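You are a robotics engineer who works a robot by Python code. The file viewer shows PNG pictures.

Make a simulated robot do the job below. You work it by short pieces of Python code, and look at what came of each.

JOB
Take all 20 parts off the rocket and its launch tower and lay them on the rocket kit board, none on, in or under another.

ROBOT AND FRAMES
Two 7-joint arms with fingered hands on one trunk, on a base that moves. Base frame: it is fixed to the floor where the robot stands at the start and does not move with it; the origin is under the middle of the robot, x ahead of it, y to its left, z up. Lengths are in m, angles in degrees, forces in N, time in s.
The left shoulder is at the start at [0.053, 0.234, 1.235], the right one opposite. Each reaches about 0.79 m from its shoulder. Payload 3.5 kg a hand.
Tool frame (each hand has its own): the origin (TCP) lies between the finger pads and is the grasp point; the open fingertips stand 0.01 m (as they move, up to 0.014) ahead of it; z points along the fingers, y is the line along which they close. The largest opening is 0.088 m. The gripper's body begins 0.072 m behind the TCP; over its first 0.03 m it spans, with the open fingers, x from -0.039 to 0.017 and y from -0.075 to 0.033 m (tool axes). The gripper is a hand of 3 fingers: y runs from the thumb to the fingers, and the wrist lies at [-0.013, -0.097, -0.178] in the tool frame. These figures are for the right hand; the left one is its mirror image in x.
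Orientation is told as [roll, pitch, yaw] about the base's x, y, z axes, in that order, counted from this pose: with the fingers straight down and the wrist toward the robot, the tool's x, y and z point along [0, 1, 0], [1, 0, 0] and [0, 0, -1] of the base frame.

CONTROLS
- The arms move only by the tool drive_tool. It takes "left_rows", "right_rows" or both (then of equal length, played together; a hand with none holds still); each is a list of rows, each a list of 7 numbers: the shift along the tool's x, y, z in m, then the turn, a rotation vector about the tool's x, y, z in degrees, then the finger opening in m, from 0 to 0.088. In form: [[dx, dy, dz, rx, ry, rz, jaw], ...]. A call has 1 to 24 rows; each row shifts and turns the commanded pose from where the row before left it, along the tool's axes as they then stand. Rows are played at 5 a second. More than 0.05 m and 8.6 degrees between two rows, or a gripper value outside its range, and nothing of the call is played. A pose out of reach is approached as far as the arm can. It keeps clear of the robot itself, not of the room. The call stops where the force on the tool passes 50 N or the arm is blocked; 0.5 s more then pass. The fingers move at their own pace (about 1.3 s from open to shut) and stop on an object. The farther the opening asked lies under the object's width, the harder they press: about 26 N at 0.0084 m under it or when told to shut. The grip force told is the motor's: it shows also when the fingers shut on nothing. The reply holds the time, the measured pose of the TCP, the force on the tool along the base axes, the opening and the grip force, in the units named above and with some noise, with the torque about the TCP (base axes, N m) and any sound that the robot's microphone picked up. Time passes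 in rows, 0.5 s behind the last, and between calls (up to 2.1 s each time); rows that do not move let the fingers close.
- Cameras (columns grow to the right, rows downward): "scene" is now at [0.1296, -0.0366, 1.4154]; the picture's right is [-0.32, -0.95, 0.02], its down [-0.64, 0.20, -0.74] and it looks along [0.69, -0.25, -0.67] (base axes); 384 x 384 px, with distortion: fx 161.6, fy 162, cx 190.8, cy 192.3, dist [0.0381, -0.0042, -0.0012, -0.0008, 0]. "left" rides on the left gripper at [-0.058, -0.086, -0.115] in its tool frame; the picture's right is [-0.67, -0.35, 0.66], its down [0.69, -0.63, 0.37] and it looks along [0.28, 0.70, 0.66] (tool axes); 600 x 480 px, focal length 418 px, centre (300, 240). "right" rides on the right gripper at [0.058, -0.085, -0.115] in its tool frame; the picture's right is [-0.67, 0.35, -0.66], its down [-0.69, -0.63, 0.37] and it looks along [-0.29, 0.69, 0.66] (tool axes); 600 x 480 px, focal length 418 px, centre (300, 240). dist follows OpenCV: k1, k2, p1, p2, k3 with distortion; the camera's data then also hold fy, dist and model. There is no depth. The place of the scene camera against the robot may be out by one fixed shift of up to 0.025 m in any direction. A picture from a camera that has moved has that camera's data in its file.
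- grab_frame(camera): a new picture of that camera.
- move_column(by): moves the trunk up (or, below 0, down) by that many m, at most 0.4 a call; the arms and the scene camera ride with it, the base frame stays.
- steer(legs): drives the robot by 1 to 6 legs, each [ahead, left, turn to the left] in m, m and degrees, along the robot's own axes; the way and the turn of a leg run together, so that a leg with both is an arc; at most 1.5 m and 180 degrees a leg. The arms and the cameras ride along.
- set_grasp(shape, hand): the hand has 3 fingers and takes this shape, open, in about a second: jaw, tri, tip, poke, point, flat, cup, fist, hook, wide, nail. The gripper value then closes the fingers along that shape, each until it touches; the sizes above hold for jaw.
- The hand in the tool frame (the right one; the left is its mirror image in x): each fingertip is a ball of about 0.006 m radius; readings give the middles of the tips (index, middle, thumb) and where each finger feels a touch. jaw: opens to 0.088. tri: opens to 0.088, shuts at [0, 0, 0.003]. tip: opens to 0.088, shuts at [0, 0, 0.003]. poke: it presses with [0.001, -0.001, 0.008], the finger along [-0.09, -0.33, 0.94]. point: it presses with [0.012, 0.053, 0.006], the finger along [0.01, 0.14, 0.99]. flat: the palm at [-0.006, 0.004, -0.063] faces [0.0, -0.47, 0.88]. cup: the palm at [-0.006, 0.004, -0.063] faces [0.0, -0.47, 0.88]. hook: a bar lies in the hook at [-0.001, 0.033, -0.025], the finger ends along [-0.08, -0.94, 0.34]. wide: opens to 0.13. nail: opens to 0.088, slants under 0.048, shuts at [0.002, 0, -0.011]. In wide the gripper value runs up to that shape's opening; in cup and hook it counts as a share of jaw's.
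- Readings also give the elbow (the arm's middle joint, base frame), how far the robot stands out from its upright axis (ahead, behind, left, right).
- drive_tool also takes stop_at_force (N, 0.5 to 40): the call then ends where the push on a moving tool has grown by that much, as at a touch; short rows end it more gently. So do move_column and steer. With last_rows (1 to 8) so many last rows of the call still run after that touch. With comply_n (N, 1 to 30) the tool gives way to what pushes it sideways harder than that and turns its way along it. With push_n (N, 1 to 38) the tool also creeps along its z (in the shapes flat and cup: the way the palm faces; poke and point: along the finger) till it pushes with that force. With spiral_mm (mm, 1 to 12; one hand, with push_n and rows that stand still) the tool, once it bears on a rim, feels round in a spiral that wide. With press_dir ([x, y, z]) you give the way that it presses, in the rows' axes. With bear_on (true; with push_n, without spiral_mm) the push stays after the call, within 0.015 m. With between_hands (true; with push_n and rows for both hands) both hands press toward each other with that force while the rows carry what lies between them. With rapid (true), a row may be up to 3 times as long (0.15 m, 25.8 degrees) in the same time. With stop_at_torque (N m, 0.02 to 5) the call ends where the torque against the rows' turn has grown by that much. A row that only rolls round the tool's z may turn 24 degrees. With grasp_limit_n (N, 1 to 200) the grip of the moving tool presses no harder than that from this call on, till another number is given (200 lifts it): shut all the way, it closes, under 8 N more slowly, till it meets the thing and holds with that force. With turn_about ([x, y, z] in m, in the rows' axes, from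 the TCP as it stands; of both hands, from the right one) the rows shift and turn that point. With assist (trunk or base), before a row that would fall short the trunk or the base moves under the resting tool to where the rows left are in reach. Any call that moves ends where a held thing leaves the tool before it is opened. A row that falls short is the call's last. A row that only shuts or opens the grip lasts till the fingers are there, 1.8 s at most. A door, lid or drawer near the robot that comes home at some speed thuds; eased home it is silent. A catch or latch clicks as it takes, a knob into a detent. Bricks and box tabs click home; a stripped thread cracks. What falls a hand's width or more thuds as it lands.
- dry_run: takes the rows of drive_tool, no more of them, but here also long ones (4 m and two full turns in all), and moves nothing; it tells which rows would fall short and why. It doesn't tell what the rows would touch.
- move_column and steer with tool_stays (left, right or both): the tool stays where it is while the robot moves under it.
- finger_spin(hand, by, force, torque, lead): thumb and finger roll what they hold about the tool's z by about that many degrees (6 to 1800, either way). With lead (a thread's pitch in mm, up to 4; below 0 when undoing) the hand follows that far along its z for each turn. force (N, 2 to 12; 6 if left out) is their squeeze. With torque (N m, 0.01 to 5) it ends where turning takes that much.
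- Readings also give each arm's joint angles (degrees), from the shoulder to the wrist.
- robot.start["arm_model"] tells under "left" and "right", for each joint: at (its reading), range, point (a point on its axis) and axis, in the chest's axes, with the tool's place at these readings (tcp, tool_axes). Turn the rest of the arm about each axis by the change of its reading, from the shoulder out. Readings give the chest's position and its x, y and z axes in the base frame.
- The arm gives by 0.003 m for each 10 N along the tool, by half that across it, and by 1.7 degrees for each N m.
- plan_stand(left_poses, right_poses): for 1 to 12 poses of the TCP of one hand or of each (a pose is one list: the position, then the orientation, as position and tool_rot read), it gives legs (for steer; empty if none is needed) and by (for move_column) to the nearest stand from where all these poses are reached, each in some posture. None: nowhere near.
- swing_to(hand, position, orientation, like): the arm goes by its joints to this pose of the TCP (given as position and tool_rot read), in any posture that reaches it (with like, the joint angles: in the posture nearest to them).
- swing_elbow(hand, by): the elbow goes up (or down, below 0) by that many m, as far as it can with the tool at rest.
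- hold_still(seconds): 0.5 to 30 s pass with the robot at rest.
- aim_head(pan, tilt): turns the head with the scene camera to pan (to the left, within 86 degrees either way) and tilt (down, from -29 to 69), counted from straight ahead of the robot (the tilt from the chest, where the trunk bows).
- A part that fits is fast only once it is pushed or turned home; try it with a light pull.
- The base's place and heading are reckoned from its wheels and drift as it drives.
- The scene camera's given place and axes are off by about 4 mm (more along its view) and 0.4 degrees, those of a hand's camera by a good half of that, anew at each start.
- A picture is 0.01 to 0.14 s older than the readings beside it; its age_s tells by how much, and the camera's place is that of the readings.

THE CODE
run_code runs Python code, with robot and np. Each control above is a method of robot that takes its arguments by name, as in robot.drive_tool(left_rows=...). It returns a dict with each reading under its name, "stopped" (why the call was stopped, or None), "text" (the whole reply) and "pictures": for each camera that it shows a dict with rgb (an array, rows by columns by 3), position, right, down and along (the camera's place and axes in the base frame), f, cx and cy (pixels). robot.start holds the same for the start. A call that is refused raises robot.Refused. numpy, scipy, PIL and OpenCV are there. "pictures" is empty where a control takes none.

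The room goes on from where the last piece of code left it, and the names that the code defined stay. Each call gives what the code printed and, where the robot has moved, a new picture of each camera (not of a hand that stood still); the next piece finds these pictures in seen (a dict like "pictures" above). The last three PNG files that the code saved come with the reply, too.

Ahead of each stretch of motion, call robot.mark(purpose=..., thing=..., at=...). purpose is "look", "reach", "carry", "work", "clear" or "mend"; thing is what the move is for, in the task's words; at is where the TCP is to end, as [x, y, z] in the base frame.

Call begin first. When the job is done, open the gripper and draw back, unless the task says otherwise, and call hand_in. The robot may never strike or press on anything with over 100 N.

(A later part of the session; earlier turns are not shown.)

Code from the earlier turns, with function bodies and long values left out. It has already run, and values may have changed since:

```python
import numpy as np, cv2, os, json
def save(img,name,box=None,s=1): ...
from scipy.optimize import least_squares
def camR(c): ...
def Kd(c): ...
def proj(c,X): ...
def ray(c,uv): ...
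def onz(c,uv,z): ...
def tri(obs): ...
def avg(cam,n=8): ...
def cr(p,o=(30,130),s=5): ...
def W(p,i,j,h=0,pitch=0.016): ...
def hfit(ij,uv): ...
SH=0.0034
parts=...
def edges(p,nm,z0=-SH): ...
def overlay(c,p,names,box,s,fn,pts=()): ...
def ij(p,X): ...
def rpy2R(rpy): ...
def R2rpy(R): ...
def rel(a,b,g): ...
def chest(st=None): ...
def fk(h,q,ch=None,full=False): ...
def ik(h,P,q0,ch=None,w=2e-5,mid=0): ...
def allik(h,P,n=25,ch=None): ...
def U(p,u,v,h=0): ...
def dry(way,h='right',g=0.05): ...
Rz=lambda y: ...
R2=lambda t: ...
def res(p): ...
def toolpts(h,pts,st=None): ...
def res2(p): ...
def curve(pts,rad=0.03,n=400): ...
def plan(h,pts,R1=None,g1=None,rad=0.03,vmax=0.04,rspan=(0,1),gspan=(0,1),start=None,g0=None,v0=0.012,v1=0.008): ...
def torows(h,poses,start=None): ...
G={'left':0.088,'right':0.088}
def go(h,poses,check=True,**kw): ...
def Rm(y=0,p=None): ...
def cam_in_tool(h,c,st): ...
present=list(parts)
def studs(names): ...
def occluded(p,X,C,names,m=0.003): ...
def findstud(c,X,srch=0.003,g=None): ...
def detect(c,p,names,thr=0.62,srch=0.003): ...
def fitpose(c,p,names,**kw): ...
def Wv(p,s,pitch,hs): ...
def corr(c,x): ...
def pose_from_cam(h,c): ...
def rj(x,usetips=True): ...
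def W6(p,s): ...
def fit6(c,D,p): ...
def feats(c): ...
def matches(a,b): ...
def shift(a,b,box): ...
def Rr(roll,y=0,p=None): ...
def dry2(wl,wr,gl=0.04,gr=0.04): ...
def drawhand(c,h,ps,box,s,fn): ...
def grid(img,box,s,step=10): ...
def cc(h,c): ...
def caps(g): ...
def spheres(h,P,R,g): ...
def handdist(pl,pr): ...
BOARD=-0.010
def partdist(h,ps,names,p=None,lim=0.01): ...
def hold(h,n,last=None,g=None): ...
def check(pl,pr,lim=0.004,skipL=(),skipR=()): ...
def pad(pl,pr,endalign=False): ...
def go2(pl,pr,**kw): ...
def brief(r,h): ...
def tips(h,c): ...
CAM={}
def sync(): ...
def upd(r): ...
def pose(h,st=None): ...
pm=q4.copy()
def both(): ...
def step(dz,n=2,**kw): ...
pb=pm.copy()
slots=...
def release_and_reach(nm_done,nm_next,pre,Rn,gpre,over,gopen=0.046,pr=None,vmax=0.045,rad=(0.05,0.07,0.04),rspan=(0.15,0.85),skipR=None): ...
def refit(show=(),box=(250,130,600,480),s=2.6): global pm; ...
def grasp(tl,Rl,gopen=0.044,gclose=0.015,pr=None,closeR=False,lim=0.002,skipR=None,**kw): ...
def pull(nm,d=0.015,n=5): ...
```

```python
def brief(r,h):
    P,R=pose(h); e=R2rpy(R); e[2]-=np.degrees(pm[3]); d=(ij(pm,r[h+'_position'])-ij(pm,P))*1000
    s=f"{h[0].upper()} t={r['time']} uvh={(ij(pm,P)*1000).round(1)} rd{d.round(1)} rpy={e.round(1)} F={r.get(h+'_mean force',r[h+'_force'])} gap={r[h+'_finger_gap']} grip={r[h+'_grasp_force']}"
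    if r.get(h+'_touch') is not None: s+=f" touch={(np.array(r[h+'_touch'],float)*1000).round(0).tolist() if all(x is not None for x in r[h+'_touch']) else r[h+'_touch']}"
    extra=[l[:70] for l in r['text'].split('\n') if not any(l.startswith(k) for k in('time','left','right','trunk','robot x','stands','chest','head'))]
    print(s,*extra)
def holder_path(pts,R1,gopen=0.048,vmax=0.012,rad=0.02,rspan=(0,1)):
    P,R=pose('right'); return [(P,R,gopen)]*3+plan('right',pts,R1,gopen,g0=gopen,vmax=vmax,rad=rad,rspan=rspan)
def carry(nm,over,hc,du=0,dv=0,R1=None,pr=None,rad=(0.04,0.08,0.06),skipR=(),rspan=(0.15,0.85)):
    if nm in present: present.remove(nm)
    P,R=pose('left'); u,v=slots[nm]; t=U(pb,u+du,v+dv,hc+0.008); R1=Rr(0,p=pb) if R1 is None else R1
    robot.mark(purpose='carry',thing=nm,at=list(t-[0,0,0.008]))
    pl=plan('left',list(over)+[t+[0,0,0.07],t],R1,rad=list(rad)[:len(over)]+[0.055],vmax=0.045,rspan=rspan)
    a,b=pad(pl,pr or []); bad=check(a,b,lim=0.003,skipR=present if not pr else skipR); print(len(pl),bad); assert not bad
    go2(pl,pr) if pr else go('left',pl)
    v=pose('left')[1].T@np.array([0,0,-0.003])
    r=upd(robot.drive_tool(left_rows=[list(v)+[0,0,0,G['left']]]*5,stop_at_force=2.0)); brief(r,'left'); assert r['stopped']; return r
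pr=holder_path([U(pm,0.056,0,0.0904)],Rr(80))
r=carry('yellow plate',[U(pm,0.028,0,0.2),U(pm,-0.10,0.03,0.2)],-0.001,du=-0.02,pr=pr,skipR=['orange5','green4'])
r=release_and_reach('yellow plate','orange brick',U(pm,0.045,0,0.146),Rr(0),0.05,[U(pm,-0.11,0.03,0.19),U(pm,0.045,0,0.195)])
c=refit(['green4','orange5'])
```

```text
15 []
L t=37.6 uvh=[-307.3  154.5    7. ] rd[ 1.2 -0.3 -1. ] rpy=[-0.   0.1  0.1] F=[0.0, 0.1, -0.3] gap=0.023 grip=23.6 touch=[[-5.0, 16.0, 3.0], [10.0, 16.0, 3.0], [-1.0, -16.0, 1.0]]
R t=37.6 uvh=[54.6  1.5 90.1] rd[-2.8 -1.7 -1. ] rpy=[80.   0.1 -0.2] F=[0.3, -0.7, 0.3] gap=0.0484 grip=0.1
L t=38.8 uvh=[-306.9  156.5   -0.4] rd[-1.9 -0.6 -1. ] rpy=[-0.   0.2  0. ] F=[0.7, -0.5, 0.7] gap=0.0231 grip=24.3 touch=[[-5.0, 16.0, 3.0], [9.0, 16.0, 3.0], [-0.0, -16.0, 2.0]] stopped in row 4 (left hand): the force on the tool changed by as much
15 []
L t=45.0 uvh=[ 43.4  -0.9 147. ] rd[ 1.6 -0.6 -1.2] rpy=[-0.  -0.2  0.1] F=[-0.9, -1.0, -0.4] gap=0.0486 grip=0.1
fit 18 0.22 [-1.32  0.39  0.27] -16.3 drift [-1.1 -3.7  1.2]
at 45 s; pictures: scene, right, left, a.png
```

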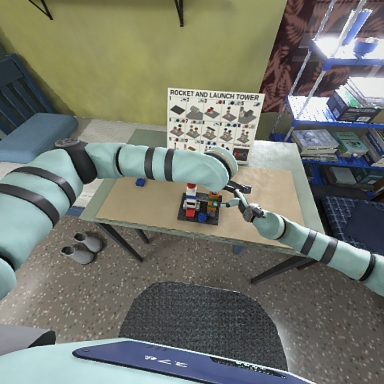

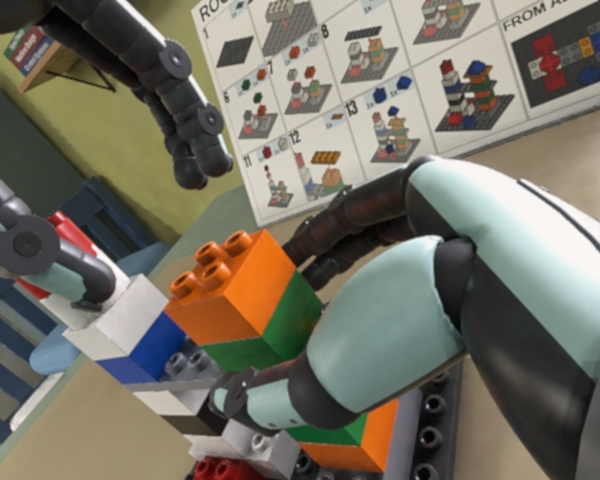

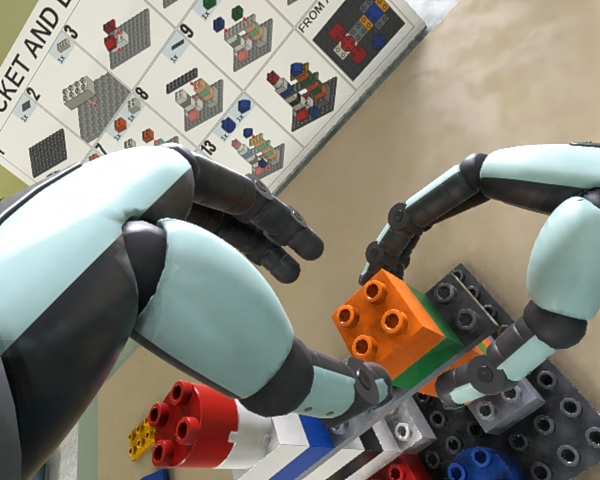

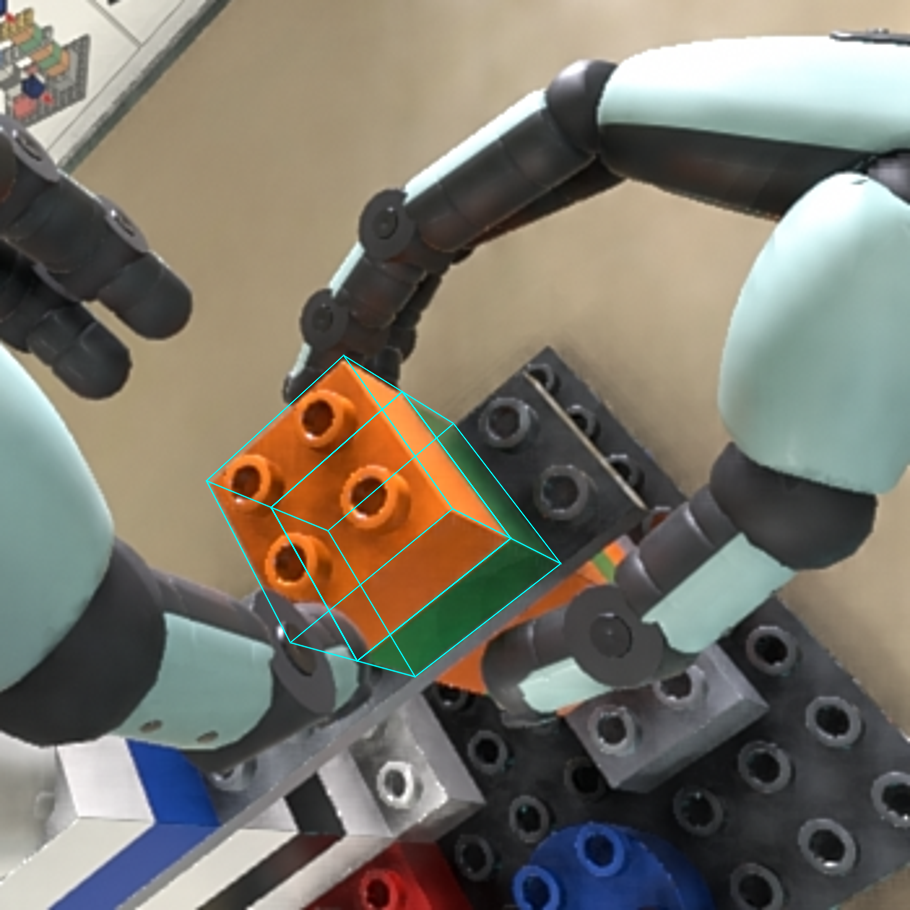

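```python
def holder_rel(show=()):
    c,_=avg('right',3); c=cc('right',c)
    D=detect(c,pm,present,thr=0.5,srch=0.006)
    print('R studs',len(D))
    if len(D)>=3:
        f=least_squares(lambda x:np.r_[np.concatenate([proj(c,W(np.r_[x,pm[3]],*s))[0]-uv for s,uv in D]),(x-pm[:3])/0.002*.4],pm[:3],loss='soft_l1',f_scale=0.5,x_scale=1e-3)
        print(' model seen from right',(ij(pm,f.x)*1000).round(1),np.median(np.abs(f.fun)).round(2))
    if show: overlay(c,pm,show,(100,150,460,480),2.8,'b.png')
holder_rel(['green4','orange5','grey plate']); both()
```

```text
R studs 8
 model seen from right [ 0.2 -0.3 -0.2] 0.2
left cam [ 44.7  -1.  146.7] read [ 46.4  -1.6 145.5]
right cam [56.   0.2 90.2] read [55.8  0.1 89.6]
at 45 s; pictures: b.png
```

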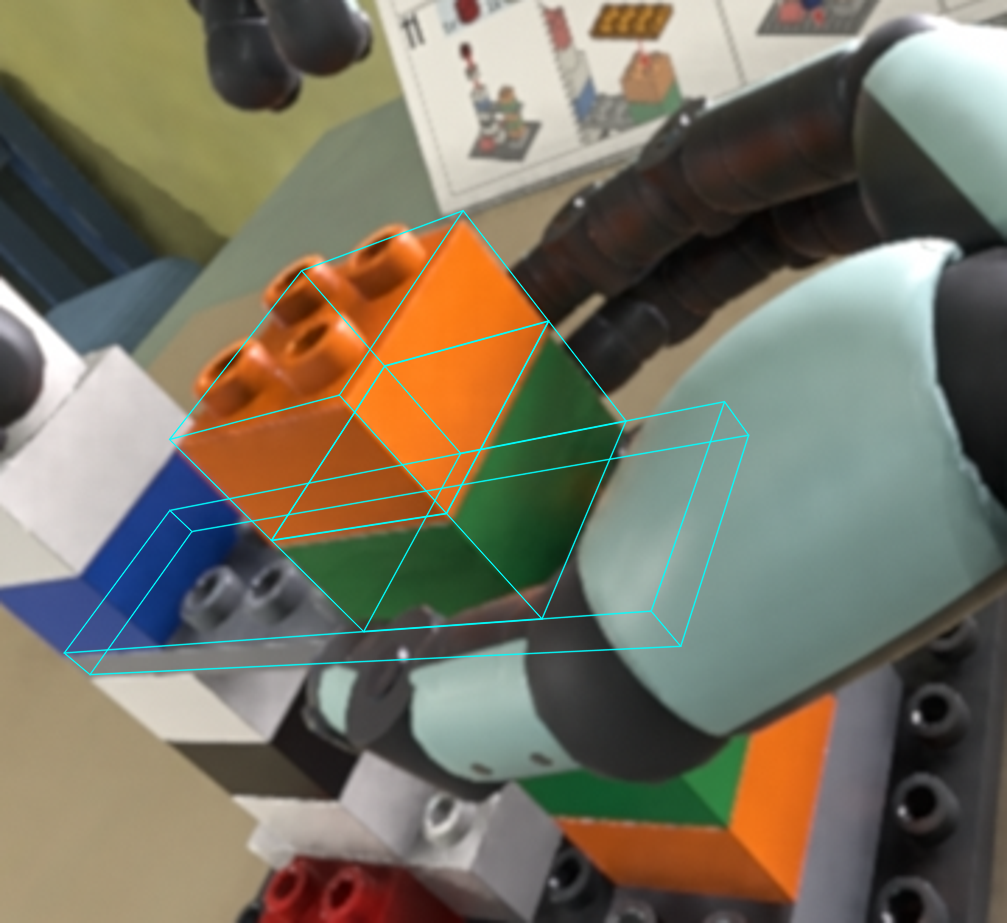

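```python
def gpt(nm,du=0.0,dh=0.0135):
    i0,i1,j0,j1,zb,h,k=parts[nm]; return U(pm,((i0+i1)/2-4.5)*.016+du,((j0+j1)/2-3.5)*.016,zb-SH+dh)
r=grasp(gpt('orange5',-0.001),Rr(0),closeR=True)
hc=ij(pm,pose('left')[0])[2]-(parts['orange5'][4]-SH)+BOARD
r=pull('orange brick')
```

```text
[(3, {'Lfing-Rfing': 1.5})]
Traceback (most recent call last):
  File "code41", line 4, in <module>
    r=grasp(gpt('orange5',-0.001),Rr(0),closeR=True)
  File "code37", line 15, in grasp
    a,b=pad(pl,pr or []); bad=check(a,b,lim=lim,skipR=present if skipR is None else skipR); print(bad); assert not bad
                                                                                                               ^^^^^^^
AssertionError
at 45 s; pictures: none, as the robot has not moved
```

```python
r=grasp(gpt('orange5',-0.004,0.015),Rr(0),closeR=True)
hc=ij(pm,pose('left')[0])[2]-(parts['orange5'][4]-SH)+BOARD
r=pull('orange brick')
```

```text
[]
L t=46.2 uvh=[ 45.4   2.  111.6] rd[-0.8 -0.9 -0. ] rpy=[ 0.1 -0.2 -0.1] F=[-0.2, -0.1, 0.0] gap=0.0437 grip=0.0
L t=47.5 uvh=[ 45.7   1.7 111.2] rd[-0.7 -0.9  0. ] rpy=[ 0.1 -0.2 -0.1] F=[-0.38, -0.56, 0.16] gap=0.0237 grip=25.9 touch=[[-3.0, 16.0, 3.0], [9.0, 16.0, 3.0], [0.0, -16.0, 2.0]]
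R t=47.5 uvh=[55.6  0.3 90.3] rd[-0.3 -0.  -0.6] rpy=[80.2  0.1  0.2] F=[0.33, 0.35, 0.27] gap=0.0235 grip=25.8 touch=[[5.0, 16.0, 2.0], [-10.0, 16.0, 3.0], [-0.0, -15.0, 1.0]]
L t=49.0 uvh=[ 45.8   0.8 125.9] rd[-0.3 -0.6  1.8] rpy=[ 0.  -0.1 -0.1] F=[-0.2, 0.5, 0.4] gap=0.0236 grip=25.8 touch=[[-2.0, 16.0, 3.0], [10.0, 15.0, 4.0], [0.0, -16.0, 2.0]] heard: pop
R t=49.0 uvh=[56.2  0.3 89.8] rd[-0.3 -0.1 -0.7] rpy=[80.2  0.2  0.2] F=[0.3, 0.8, -0.9] gap=0.0226 grip=24.2 touch=[[6.0, 16.0, 3.0], [-9.0, 16.0, 3.0], [-0.0, -16.0, 2.0]] heard: pop
at 49 s; pictures: scene, right, left, b.png
```

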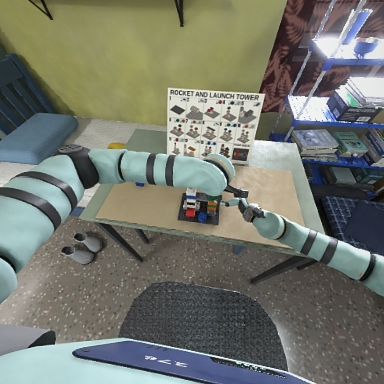

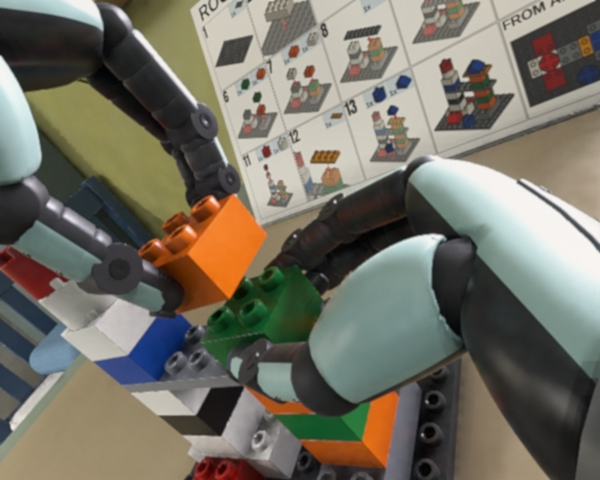

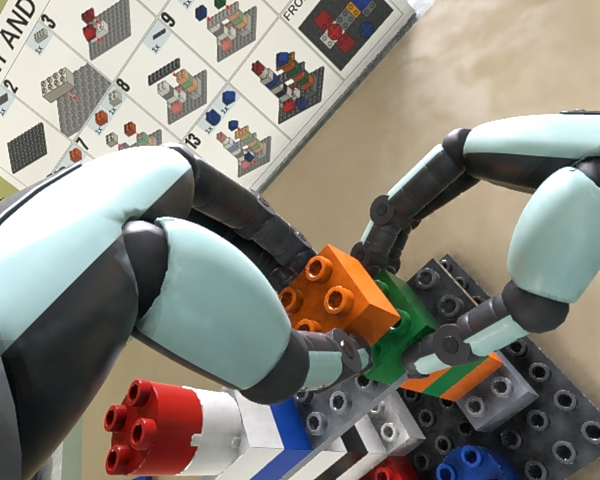

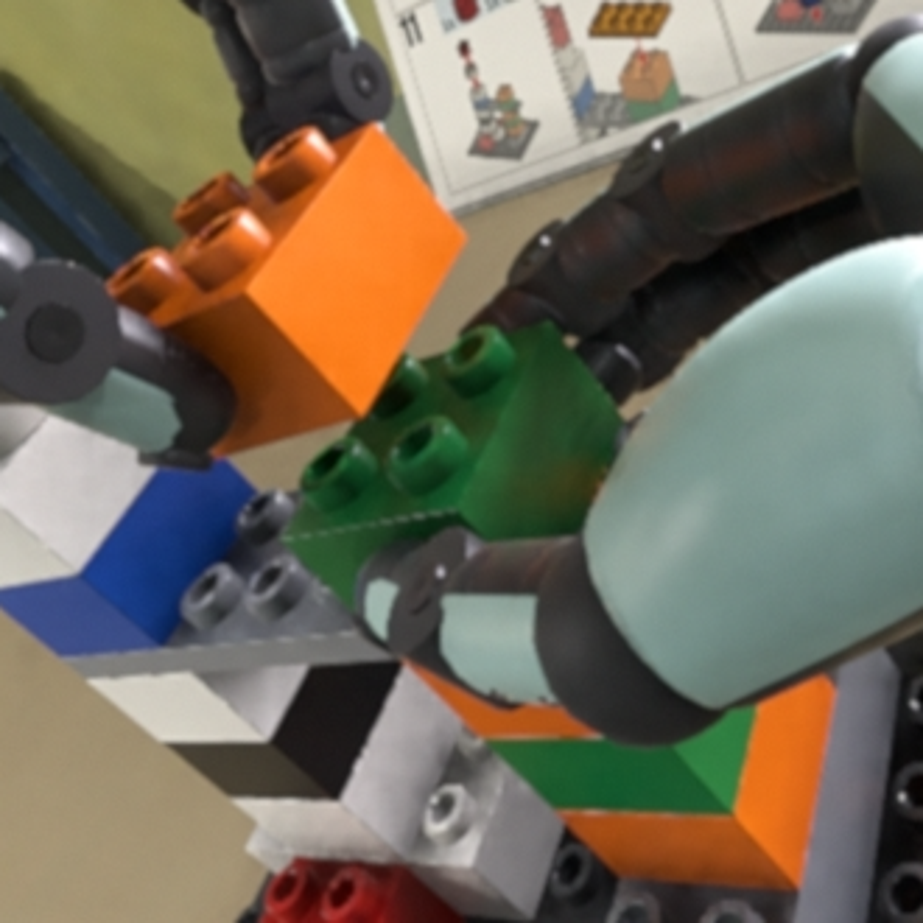

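```python
pr=holder_path([U(pm,0.057,0,0.0712)],Rr(80))
r=carry('orange5',[U(pm,0.045,0,0.2),U(pm,-0.10,0.02,0.2)],hc,du=-0.003,pr=pr,skipR=['green4','grey plate','orange3'])
r=release_and_reach('orange brick','green brick',U(pm,0.045,0,0.127),Rr(0),0.05,[U(pm,-0.11,0.02,0.19),U(pm,0.045,0,0.195)])
c=refit(['green4','grey plate']); holder_rel(['green4','grey plate']); both()
```

```text
14 []
L t=52.8 uvh=[-237.8   87.8    9.5] rd[-0.2 -1.3 -0.5] rpy=[-0.2 -0.1  0.3] F=[-0.5, 0.3, -0.5] gap=0.0227 grip=23.7 touch=[[-6.0, 15.0, 3.0], [10.0, 14.0, 3.0], [0.0, -16.0, 2.0]]
R t=52.8 uvh=[55.6 -0.6 71. ] rd[-1.2 -0.3 -0.9] rpy=[80.1  0.1  0.2] F=[0.2, 0.0, -0.2] gap=0.0472 grip=0.0
L t=54.2 uvh=[-236.7   86.6    3.7] rd[ 0.4  0.  -2. ] rpy=[-0.2 -0.2  0.3] F=[0.2, 0.6, -0.2] gap=0.0228 grip=23.7 touch=[[-6.0, 15.0, 3.0], [9.0, 16.0, 3.0], [-2.0, -16.0, 2.0]] stopped in row 4 (left hand): the force on the tool changed by as much
14 []
L t=59.4 uvh=[ 45.1   1.3 125.9] rd[ 0.8 -1.3 -0.4] rpy=[ 0.2  0.  -0.1] F=[-0.2, 0.4, -0.1] gap=0.05 grip=0.0
fit 15 0.04 [ 0.45  0.72 -0.31] -15.48 drift [-0.7 -3.   0.9]
R studs 13
 model seen from right [ 1.  -1.   0.2] 0.26
left cam [ 44.6  -0.  126.2] read [ 45.4  -1.4 125.8]
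right cam [57.  -2.  72.2] read [55.9 -2.3 70.2]
at 59 s; pictures: scene, right, left, a.png, b.png
```

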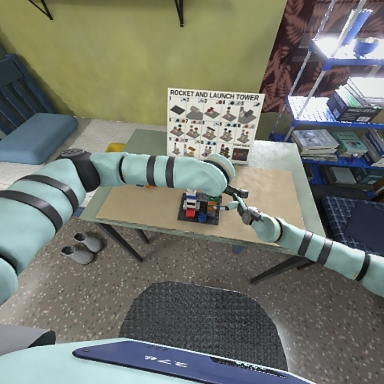

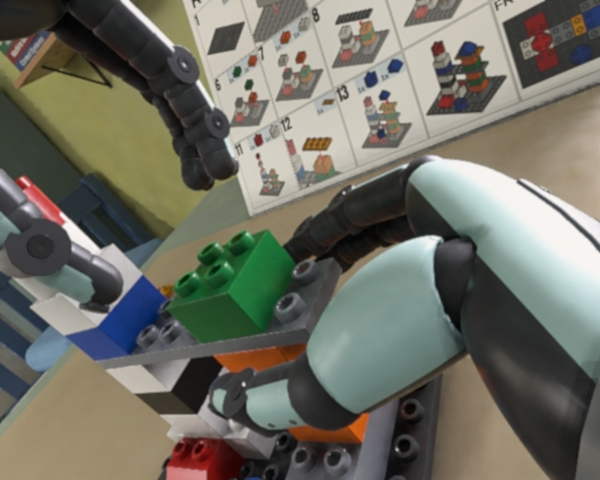

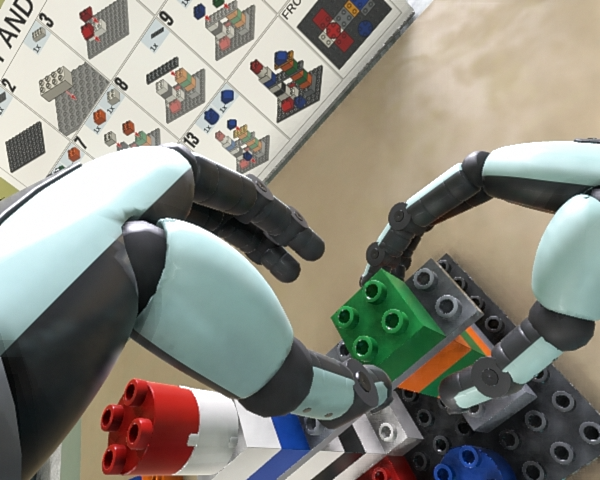

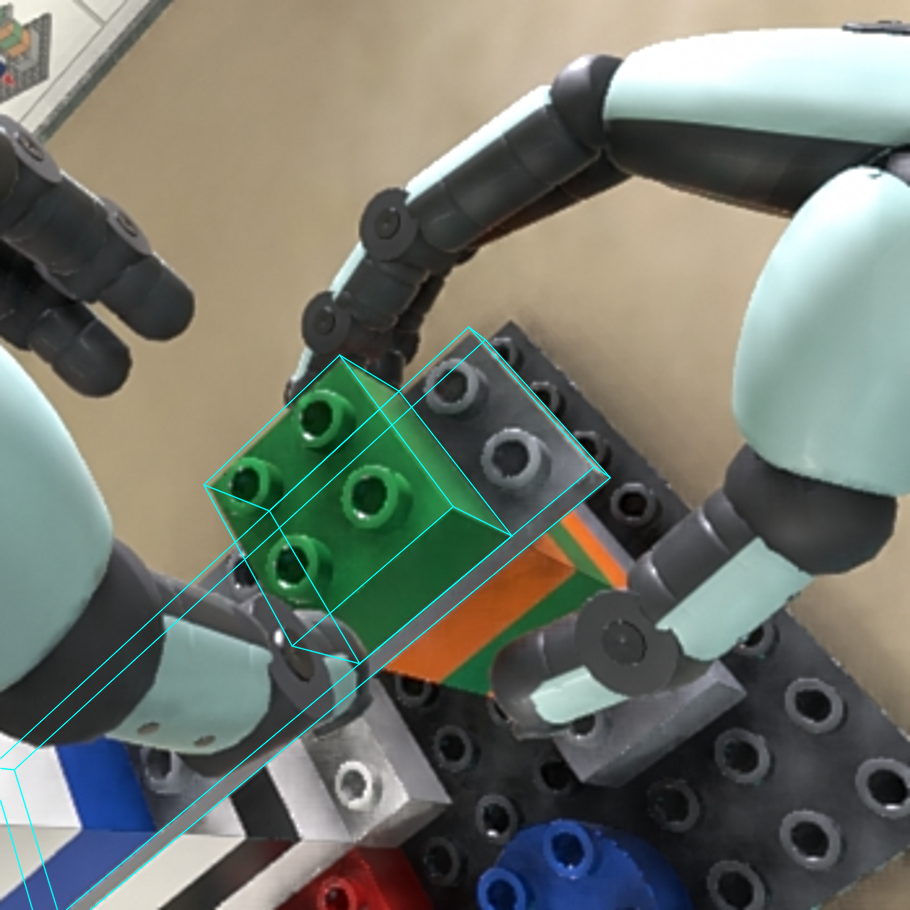

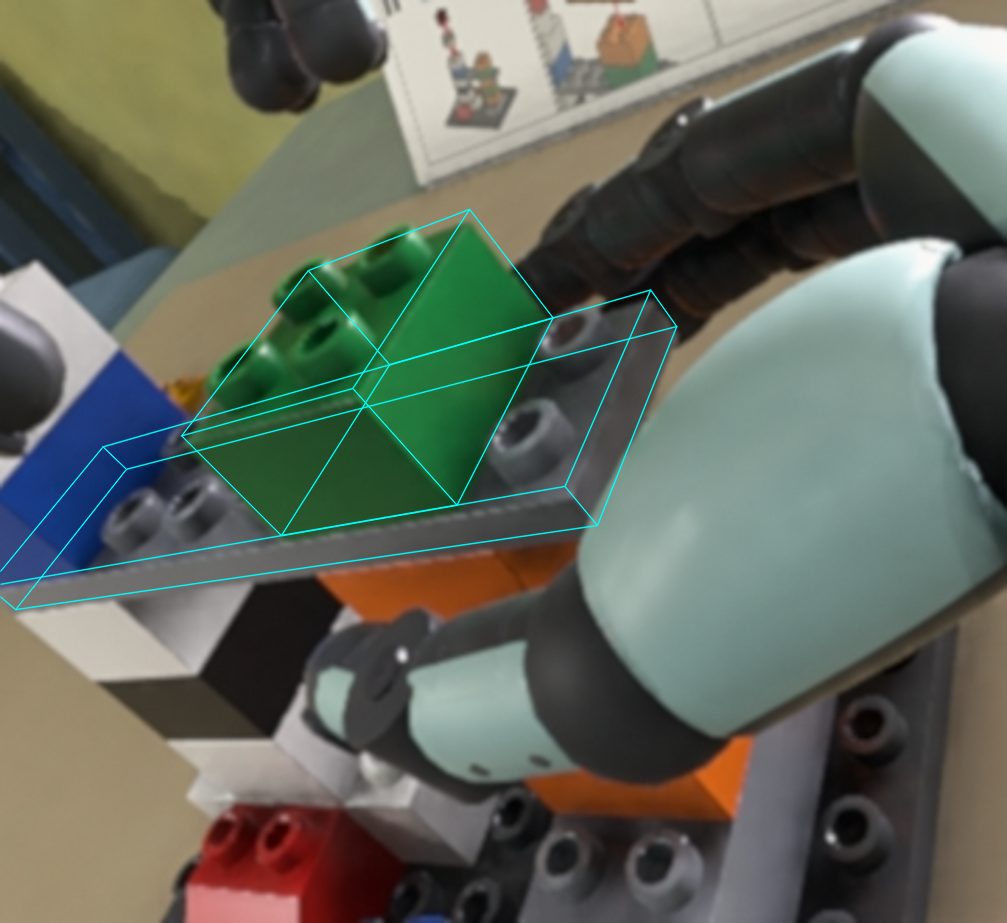

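```python
r=grasp(gpt('green4',-0.004,0.0155),Rr(0),closeR=True)
hc=ij(pm,pose('left')[0])[2]-(parts['green4'][4]-SH)+BOARD
r=pull('green brick')
```

```text
[]
L t=60.5 uvh=[43.6 -1.7 96. ] rd[ 0.9 -1.3 -1.8] rpy=[-0.2  0.1 -0. ] F=[-0.4, -0.4, 0.4] gap=0.0443 grip=0.0
L t=61.8 uvh=[44.1 -1.4 96.5] rd[ 0.6 -1.8 -1.9] rpy=[-0.3  0.2 -0.2] F=[-0.66, -0.19, 0.26] gap=0.0232 grip=25.6 touch=[[-3.0, 16.0, 3.0], [10.0, 15.0, 4.0], [0.0, -17.0, 2.0]]
R t=61.8 uvh=[56.6 -2.  71.9] rd[-1.1 -0.3 -1.8] rpy=[80.1  0.1 -0.7] F=[0.42, 0.32, -0.07] gap=0.0212 grip=25.3 touch=[[5.0, 16.0, 3.0], [-9.0, 15.0, 3.0], [-0.0, -16.0, 2.0]]
L t=63.3 uvh=[ 44.3  -1.6 111.4] rd[-0.5 -0.6 -0.9] rpy=[-0.3  0.2  0. ] F=[0.5, -1.1, -0.3] gap=0.0225 grip=23.8 touch=[[-4.0, 16.0, 3.0], [10.0, 15.0, 3.0], [1.0, -16.0, 2.0]] heard: pop
R t=63.3 uvh=[56.9 -1.9 71.9] rd[-1.1 -0.3 -2. ] rpy=[80.1  0.  -0.7] F=[-0.2, -0.4, -0.3] gap=0.0204 grip=18.1 touch=[[5.0, 14.0, 3.0], [-8.0, 14.0, 4.0], [1.0, -17.0, 3.0]] heard: pop
at 63 s; pictures: scene, right, left, b.png
```

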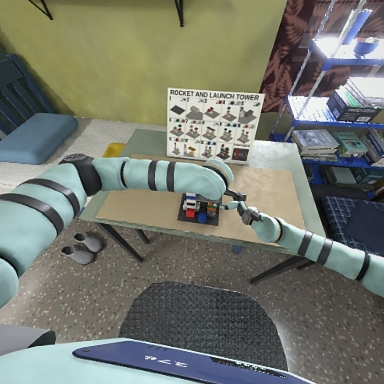

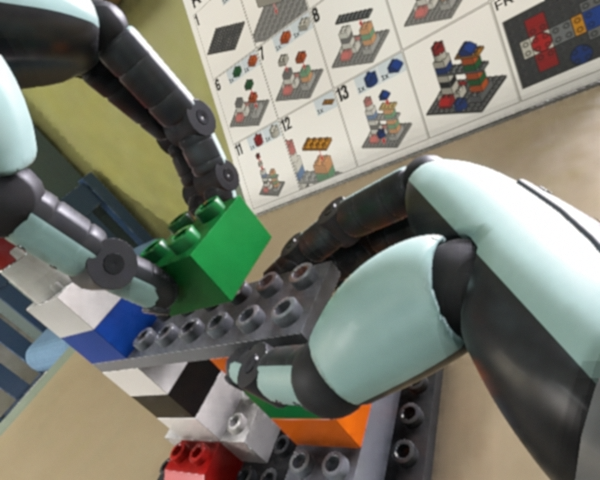

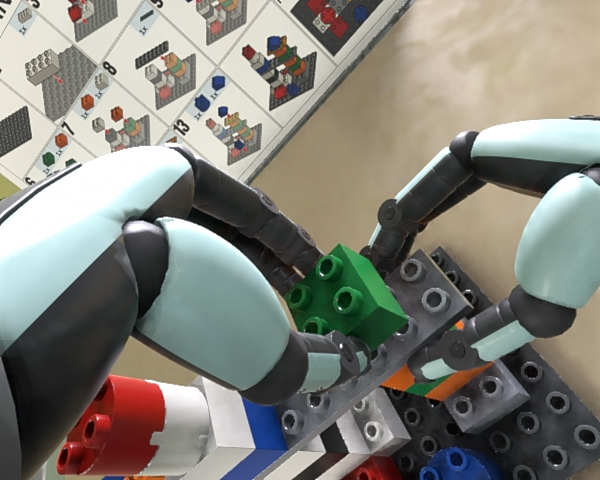

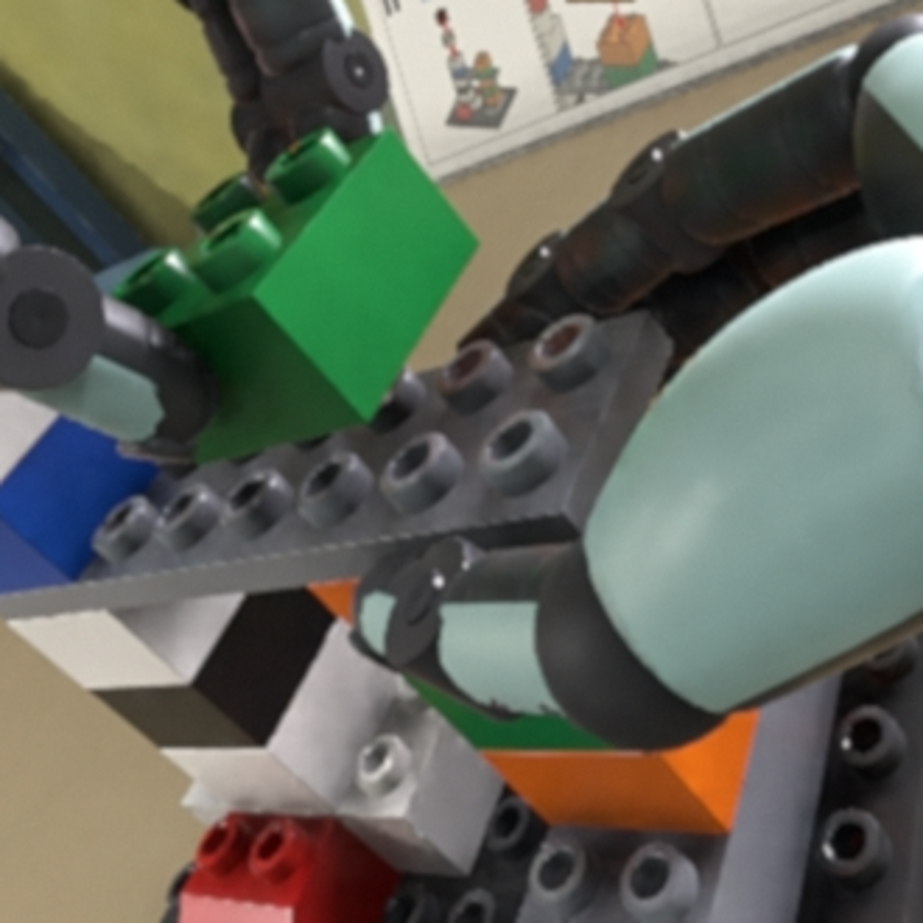

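```python
rest=[x for x in present if x!='green4']
def ev(nm,below,du,dh,hu,hh,sig,tau,ex=()):
    i0,i1,j0,j1,zb,h,k=parts[nm]
    tip=gpt(nm,du,dh-0.003); Rl=Rr(-sig); Pl=tip-Rl[:,2]*0.003
    pr=(U(pm,hu,0,hh),Rr(90-tau),0.032)
    names=[x for x in rest if parts[x][4]<=zb+1e-6]
    o=handdist((Pl,Rl,0.044),pr)
    print(nm,'sig',sig,'tau',tau,o,{k:v for k,v in partdist('right',(pr[0],pr[1],0.05),names,lim=0.014).items() if v[0] not in('fing','thumb') or v[1]<5},{k:v for k,v in partdist('left',(Pl,Rl,0.046),names,lim=0.014).items() if v[0] not in('fing','thumb') or v[1]<4})
for tau in (10,15): ev('red round','white round',0.001,0.015,-0.029,0.1265,0,tau)
for tau in (15,20,25): ev('white round','white5',0.001,0.015,-0.022,0.1086,0,tau)
for sig,tau in ((0,25),(10,30),(20,35),(20,40)): ev('white5','blue',-0.004,0.015,-0.023,0.0905,sig,tau)
for sig,tau,hu,hh in ((20,40,-0.004,0.078),(20,45,-0.004,0.078),(25,50,-0.004,0.078),(10,40,0.004,0.078)): ev('blue','grey plate',-0.004,0.015,hu,hh,sig,tau)
```

```text
red round sig 0 tau 10 {'Lfing-Rfing': 3.6, 'Lthumb-Rthumb': 8.5} {} {}
red round sig 0 tau 15 {'Lfing-Rfing': 2.8, 'Lthumb-Rthumb': 8.0} {} {}
white round sig 0 tau 15 {'Lfing-Rfing': 3.9, 'Lthumb-Rthumb': 9.6} {'grey plate': ('palm', 8.5)} {}
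white round sig 0 tau 20 {'Lfing-Rfing': 3.4, 'Lthumb-Rthumb': 9.4} {} {}
white round sig 0 tau 25 {'Lcam-Rcam': 8.1, 'Lfing-Rfing': 3.0, 'Lthumb-Rthumb': 9.1} {} {}
white5 sig 0 tau 25 {'Lcam-Rcam': 10.4, 'Lfing-Rfing': 4.0, 'Lthumb-Rthumb': 10.4} {'grey plate': ('palm', 5.2), 'orange3': ('palm', 11.5)} {}
white5 sig 10 tau 30 {'Lfing-Rfing': 4.3, 'Lthumb-Rthumb': 10.3} {} {}
white5 sig 20 tau 35 {'Lfing-Rfing': 4.6, 'Lthumb-Rthumb': 10.0} {} {}
white5 sig 20 tau 40 {'Lcam-Rcam': 19.5, 'Lfing-Rfing': 3.8, 'Lthumb-Rthumb': 9.4} {} {}
blue sig 20 tau 40 {'Lfing-Rfing': 12.8} {} {}
blue sig 20 tau 45 {'Lfing-Rfing': 12.9} {} {}
blue sig 25 tau 50 {'Lfing-Rfing': 13.5} {} {}
blue sig 10 tau 40 {'Lcam-Rcam': 17.1, 'Lfing-Rfing': 19.2} {} {}
at 63 s; pictures: none, as the robot has not moved
```

```python
present.remove('green4')
pr=holder_path([U(pm,0.05,0,0.115),U(pm,-0.029,0,0.1258)],Rr(75),gopen=0.054,vmax=0.02,rad=0.03)
pr=pr[:3]+pr[2:]
r=carry('green4',[U(pm,0.044,0,0.2),U(pm,-0.09,0.02,0.2)],hc,du=-0.004,pr=pr,skipR=['grey plate','orange3'])
r=release_and_reach('green brick','red round part',U(pm,-0.031,0,0.185),Rr(0),0.05,[U(pm,-0.13,0.03,0.20),U(pm,-0.031,0,0.215)],rad=(0.05,0.07,0.03))
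c=refit(['red round','white round']); holder_rel(['red round','white round','white5']); both()
```

```text
14 []
L t=67.2 uvh=[-188.5   88.5   13.1] rd[-1.1 -0.5 -1.2] rpy=[ 0.1  0.1 -0.1] F=[-0.3, 1.2, 0.7] gap=0.0224 grip=23.7 touch=[[-3.0, 15.0, 3.0], [10.0, 16.0, 4.0], [2.0, -16.0, 2.0]]
R t=67.2 uvh=[-30.5   0.2 125.8] rd[-1.4  1.  -1.4] rpy=[74.8  0.2 -0.1] F=[0.2, 0.3, -0.6] gap=0.0551 grip=0.1
L t=68.2 uvh=[-188.8   88.6   13.2] rd[-1.1 -0.5 -1.3] rpy=[ 0.1  0.2 -0.1] F=[-0.1, -0.5, 0.8] gap=0.0225 grip=23.9 touch=[[-3.0, 15.0, 4.0], [10.0, 17.0, 3.0], [3.0, -16.0, 2.0]] stopped in row 2 (left hand): the force on the tool changed by as much
11 []
L t=72.7 uvh=[-30.4  -1.5 185.3] rd[-0.3 -0.4 -1.2] rpy=[-0.  -0.2 -0.5] F=[0.7, 0.7, -0.4] gap=0.0478 grip=0.1
fit 9 0.16 [ 0.69 -3.31  0.06] -15.61 drift [ 0.1 -6.3  1. ]
R studs 8
 model seen from right [-0.7 -0.5 -0.4] 0.17
left cam [-31.1   1.7 185.3] read [-31.4   1.3 184.1]
right cam [-30.8   3.5 125.8] read [-32.2   4.6 124.4]
at 73 s; pictures: scene, right, left, a.png, b.png
```

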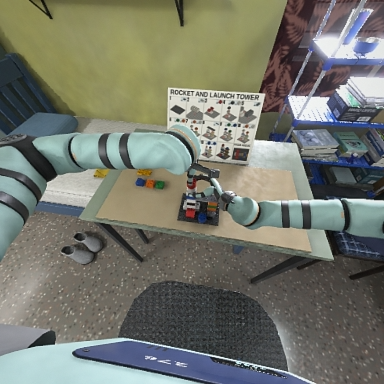

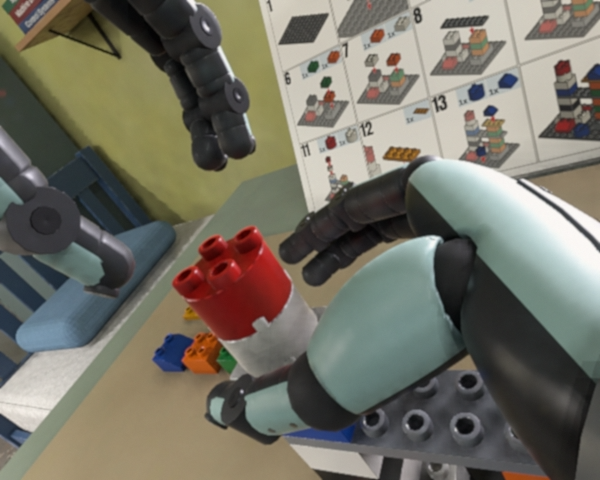

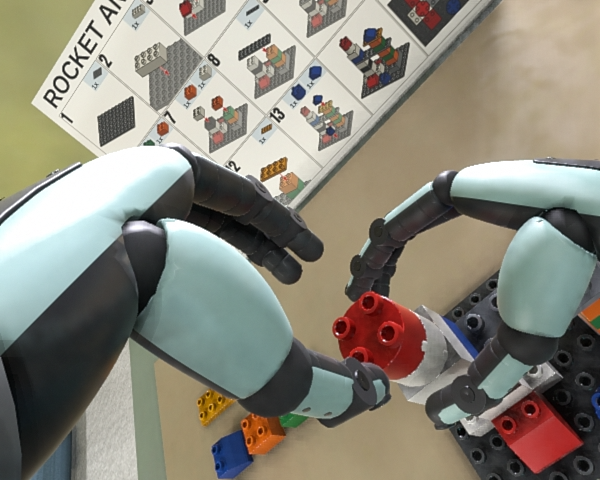

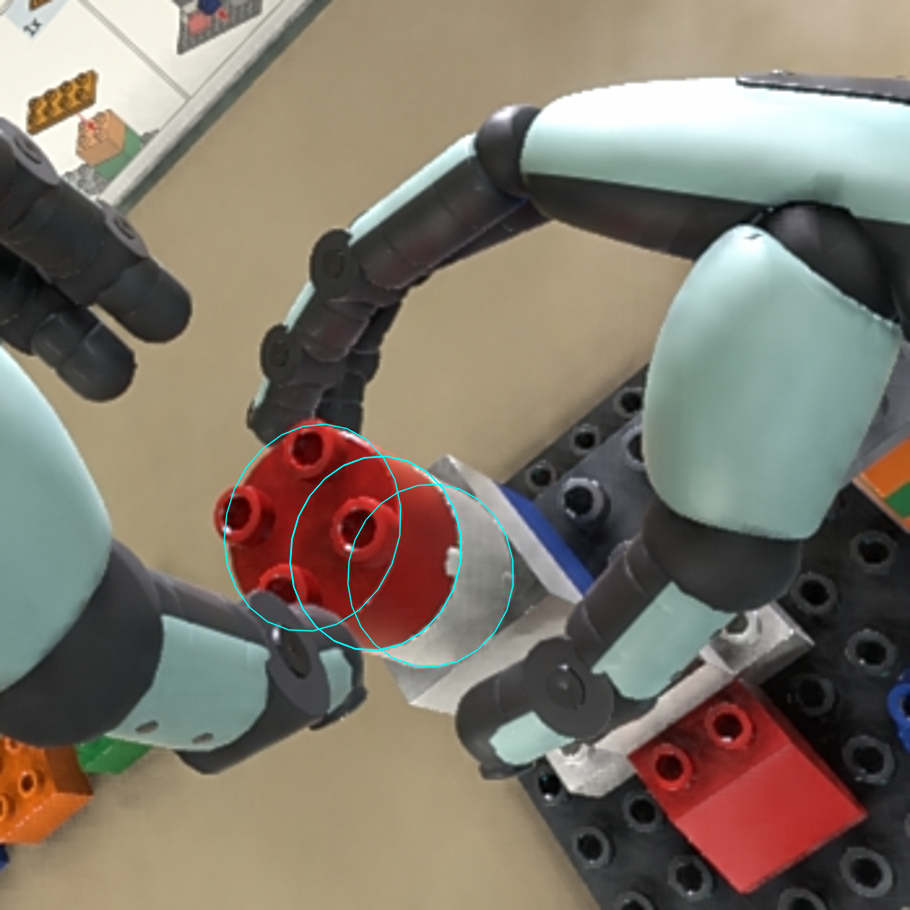

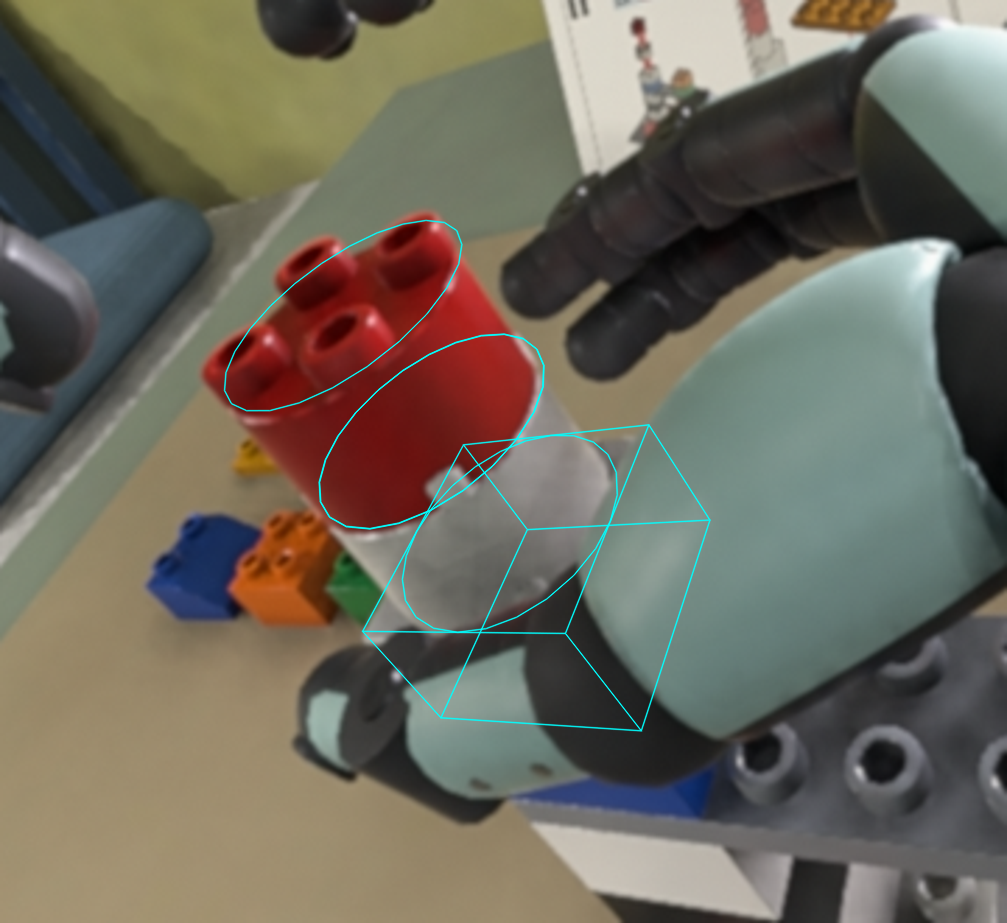

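```python
def lower(hc):
    for k in range(3):
        v=pose('left')[1].T@np.array([0,0,-0.003]); rem=ij(pb,pose('left')[0])[2]-hc
        r=upd(robot.drive_tool(left_rows=[list(v)+[0,0,0,G['left']]]*int(np.ceil((rem+0.006)/0.003)),stop_at_force=3.0)); brief(r,'left')
        if ij(pb,pose('left')[0])[2]-hc<0.004: return r
    raise RuntimeError('no touch')
def carry(nm,over,hc,du=0,dv=0,R1=None,pr=None,rad=(0.04,0.08,0.06),skipR=(),rspan=(0.15,0.85),up=0.07):
    if nm in present: present.remove(nm)
    P,R=pose('left'); u,v=slots[nm]; t=U(pb,u+du,v+dv,hc+0.008); R1=Rr(0,p=pb) if R1 is None else R1
    robot.mark(purpose='carry',thing=NAME.get(nm,nm),at=list(t-[0,0,0.008]))
    pl=plan('left',list(over)+[t+[0,0,up],t],R1,rad=list(rad)[:len(over)]+[0.055],vmax=0.045,rspan=rspan)
    a,b=pad(pl,pr or []); bad=check(a,b,lim=0.003,skipR=present if not pr else skipR); print(len(pl),bad); assert not bad
    go2(pl,pr) if pr else go('left',pl)
    return lower(hc)
NAME={'red round':'red round part','white round':'white round part','white5':'white brick','blue':'blue brick','orange3':'orange brick','green2':'green brick','orange1':'orange brick','white3':'white brick','black':'black brick','white1':'white brick','blue round':'blue round part','white 2x4':'long white brick','grey 2x4':'long grey brick','red slope front':'front red slope','red slope back':'rear red slope'}
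def HC(nm): return ij(pm,pose('left')[0])[2]-(parts[nm][4]-SH)+BOARD
pr=plan('right',[U(pm,-0.029,-0.0005,0.1255)],Rr(75),0.046,vmax=0.003)
r=grasp(gpt('red round',0.001,0.0155),Rr(0),pr=pr,closeR=True)
hc=HC('red round')
r=pull('red round part')
```

```text
[]
L t=74.0 uvh=[-32.1  -0.9 152.5] rd[ 0.6 -0.1  0.2] rpy=[ 0.  -0.1  0.3] F=[-0.3, 0.1, 0.8] gap=0.0432 grip=0.0
R t=74.0 uvh=[-27.9   1.5 125.7] rd[-2.6 -0.9 -2. ] rpy=[74.8  0.2  0. ] F=[0.2, 0.0, 0.6] gap=0.0461 grip=0.0
L t=75.3 uvh=[-31.9  -0.8 152.2] rd[ 0.7 -0.1  0.2] rpy=[ 0.  -0.1  0.3] F=[0.2, -0.12, 0.21] gap=0.021 grip=16.2 touch=[[-4.0, 14.0, 3.0], [8.0, 14.0, 3.0], [0.0, -16.0, 2.0]]
R t=75.3 uvh=[-28.4   1.4 125.8] rd[-2.7 -0.9 -2.1] rpy=[74.8  0.1  0.1] F=[-0.08, 0.43, 0.17] gap=0.0216 grip=24.7 touch=[[4.0, 14.0, 3.0], [-10.0, 15.0, 3.0], [-0.0, -17.0, 3.0]]
L t=76.8 uvh=[-31.8   0.6 168.9] rd[ 1.6 -2.4 -1.8] rpy=[ 0.1 -0.2  0.2] F=[0.7, 0.3, -1.3] gap=0.0215 grip=13.1 touch=[[-4.0, 14.0, 3.0], [9.0, 13.0, 4.0], [-1.0, -16.0, 2.0]] heard: pop
R t=76.8 uvh=[-28.1   1.4 125.4] rd[-2.5 -0.8 -2. ] rpy=[74.8  0.2  0. ] F=[0.0, 0.1, 0.0] gap=0.0209 grip=18.6 touch=[[4.0, 13.0, 3.0], [-9.0, 14.0, 3.0], [-0.0, -17.0, 2.0]] heard: pop
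at 77 s; pictures: scene, right, left, b.png
```

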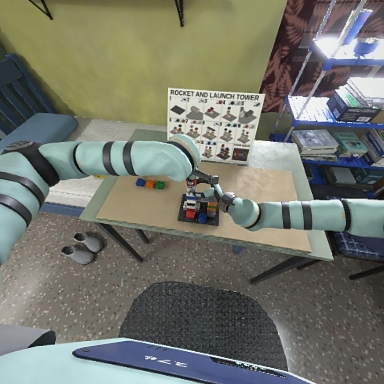

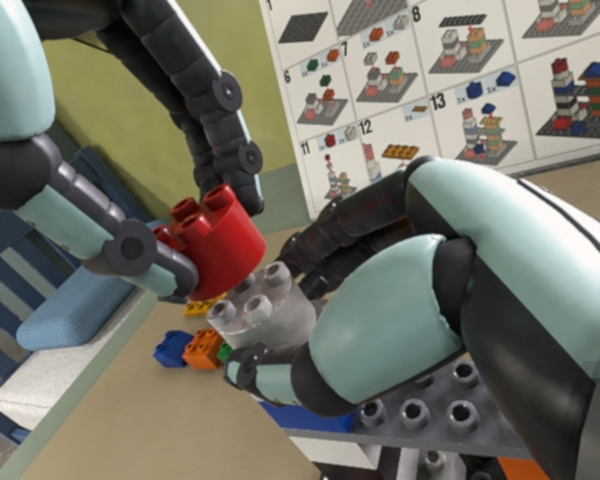

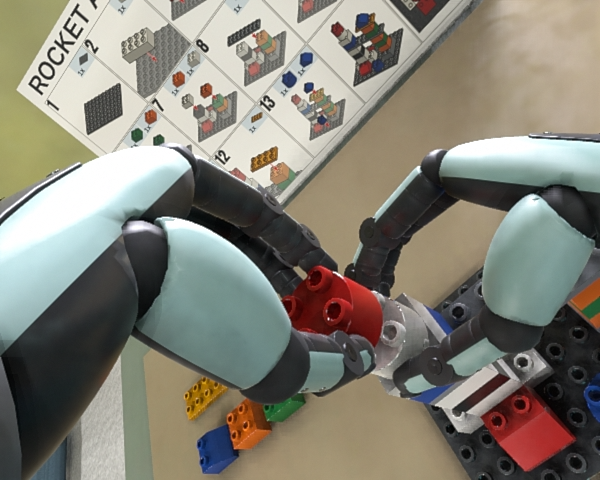

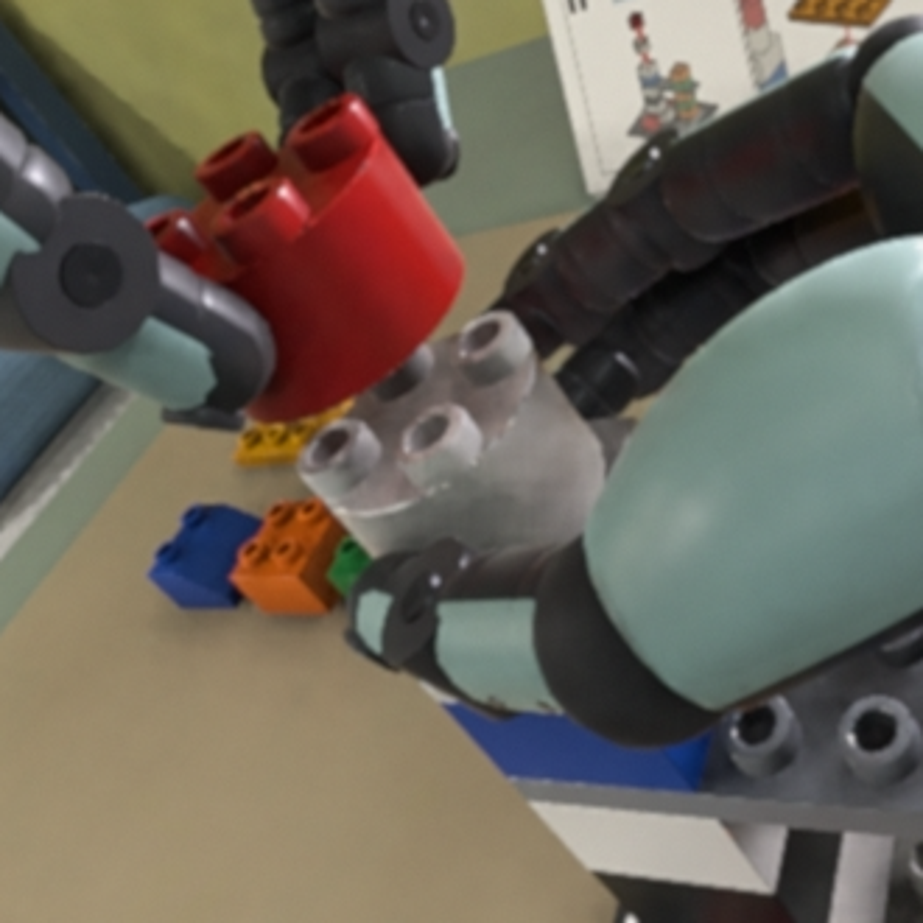

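```python
pr=holder_path([U(pm,-0.022,0,0.1086)],Rr(70),gopen=0.05)
r=carry('red round',[U(pm,-0.034,0,0.185),U(pm,-0.12,0.005,0.175)],hc,du=0.001,pr=pr,skipR=['white round','white5'],rad=(0.015,0.07))
r=release_and_reach('red round part','white round part',U(pm,-0.031,0,0.166),Rr(0),0.05,[U(pm,-0.14,0.005,0.18),U(pm,-0.031,0,0.195)],rad=(0.05,0.07,0.03))
c=refit(['white5','white round']); holder_rel(); both()
```

```text
12 []
L t=80.2 uvh=[-284.8   24.5    9. ] rd[ 0.3 -2.6  0.1] rpy=[-0.2  0.1 -0.5] F=[0.3, 0.4, -0.5] gap=0.022 grip=15.9 touch=[[-3.0, 14.0, 3.0], [8.0, 14.0, 4.0], [1.0, -16.0, 2.0]]
R t=80.2 uvh=[-22.5  -1.2 109.3] rd[-2.   0.8 -1.1] rpy=[70.4 -0.5  0.1] F=[-0.6, 0.0, -0.1] gap=0.0492 grip=0.2
L t=81.5 uvh=[-283.8   23.2    6.8] rd[ 0.2 -0.7 -1.3] rpy=[-0.1  0.1 -0.4] F=[0.3, -1.1, 0.2] gap=0.0217 grip=19.1 touch=[[-4.0, 13.0, 4.0], [8.0, 14.0, 3.0], [0.0, -16.0, 2.0]] stopped in row 4 (left hand): the force on the tool changed by as much
12 []
L t=86.2 uvh=[-30.8   1.8 164.3] rd[-0.2 -1.2 -0.2] rpy=[-0.  0.  0.] F=[-1.2, 0.8, 0.0] gap=0.0492 grip=0.0
fit 13 0.25 [0.19 0.55 0.53] -14.49 drift [ 0.2 -5.8  1.5]
R studs 8
 model seen from right [-0.8 -1.4 -1.9] 0.31
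left cam [-30.9   1.9 163.8] read [-31.2   0.7 163.6]
right cam [-23.1  -0.9 107.4] read [-24.    1.  109.3]
at 86 s; pictures: scene, right, left, a.png
```

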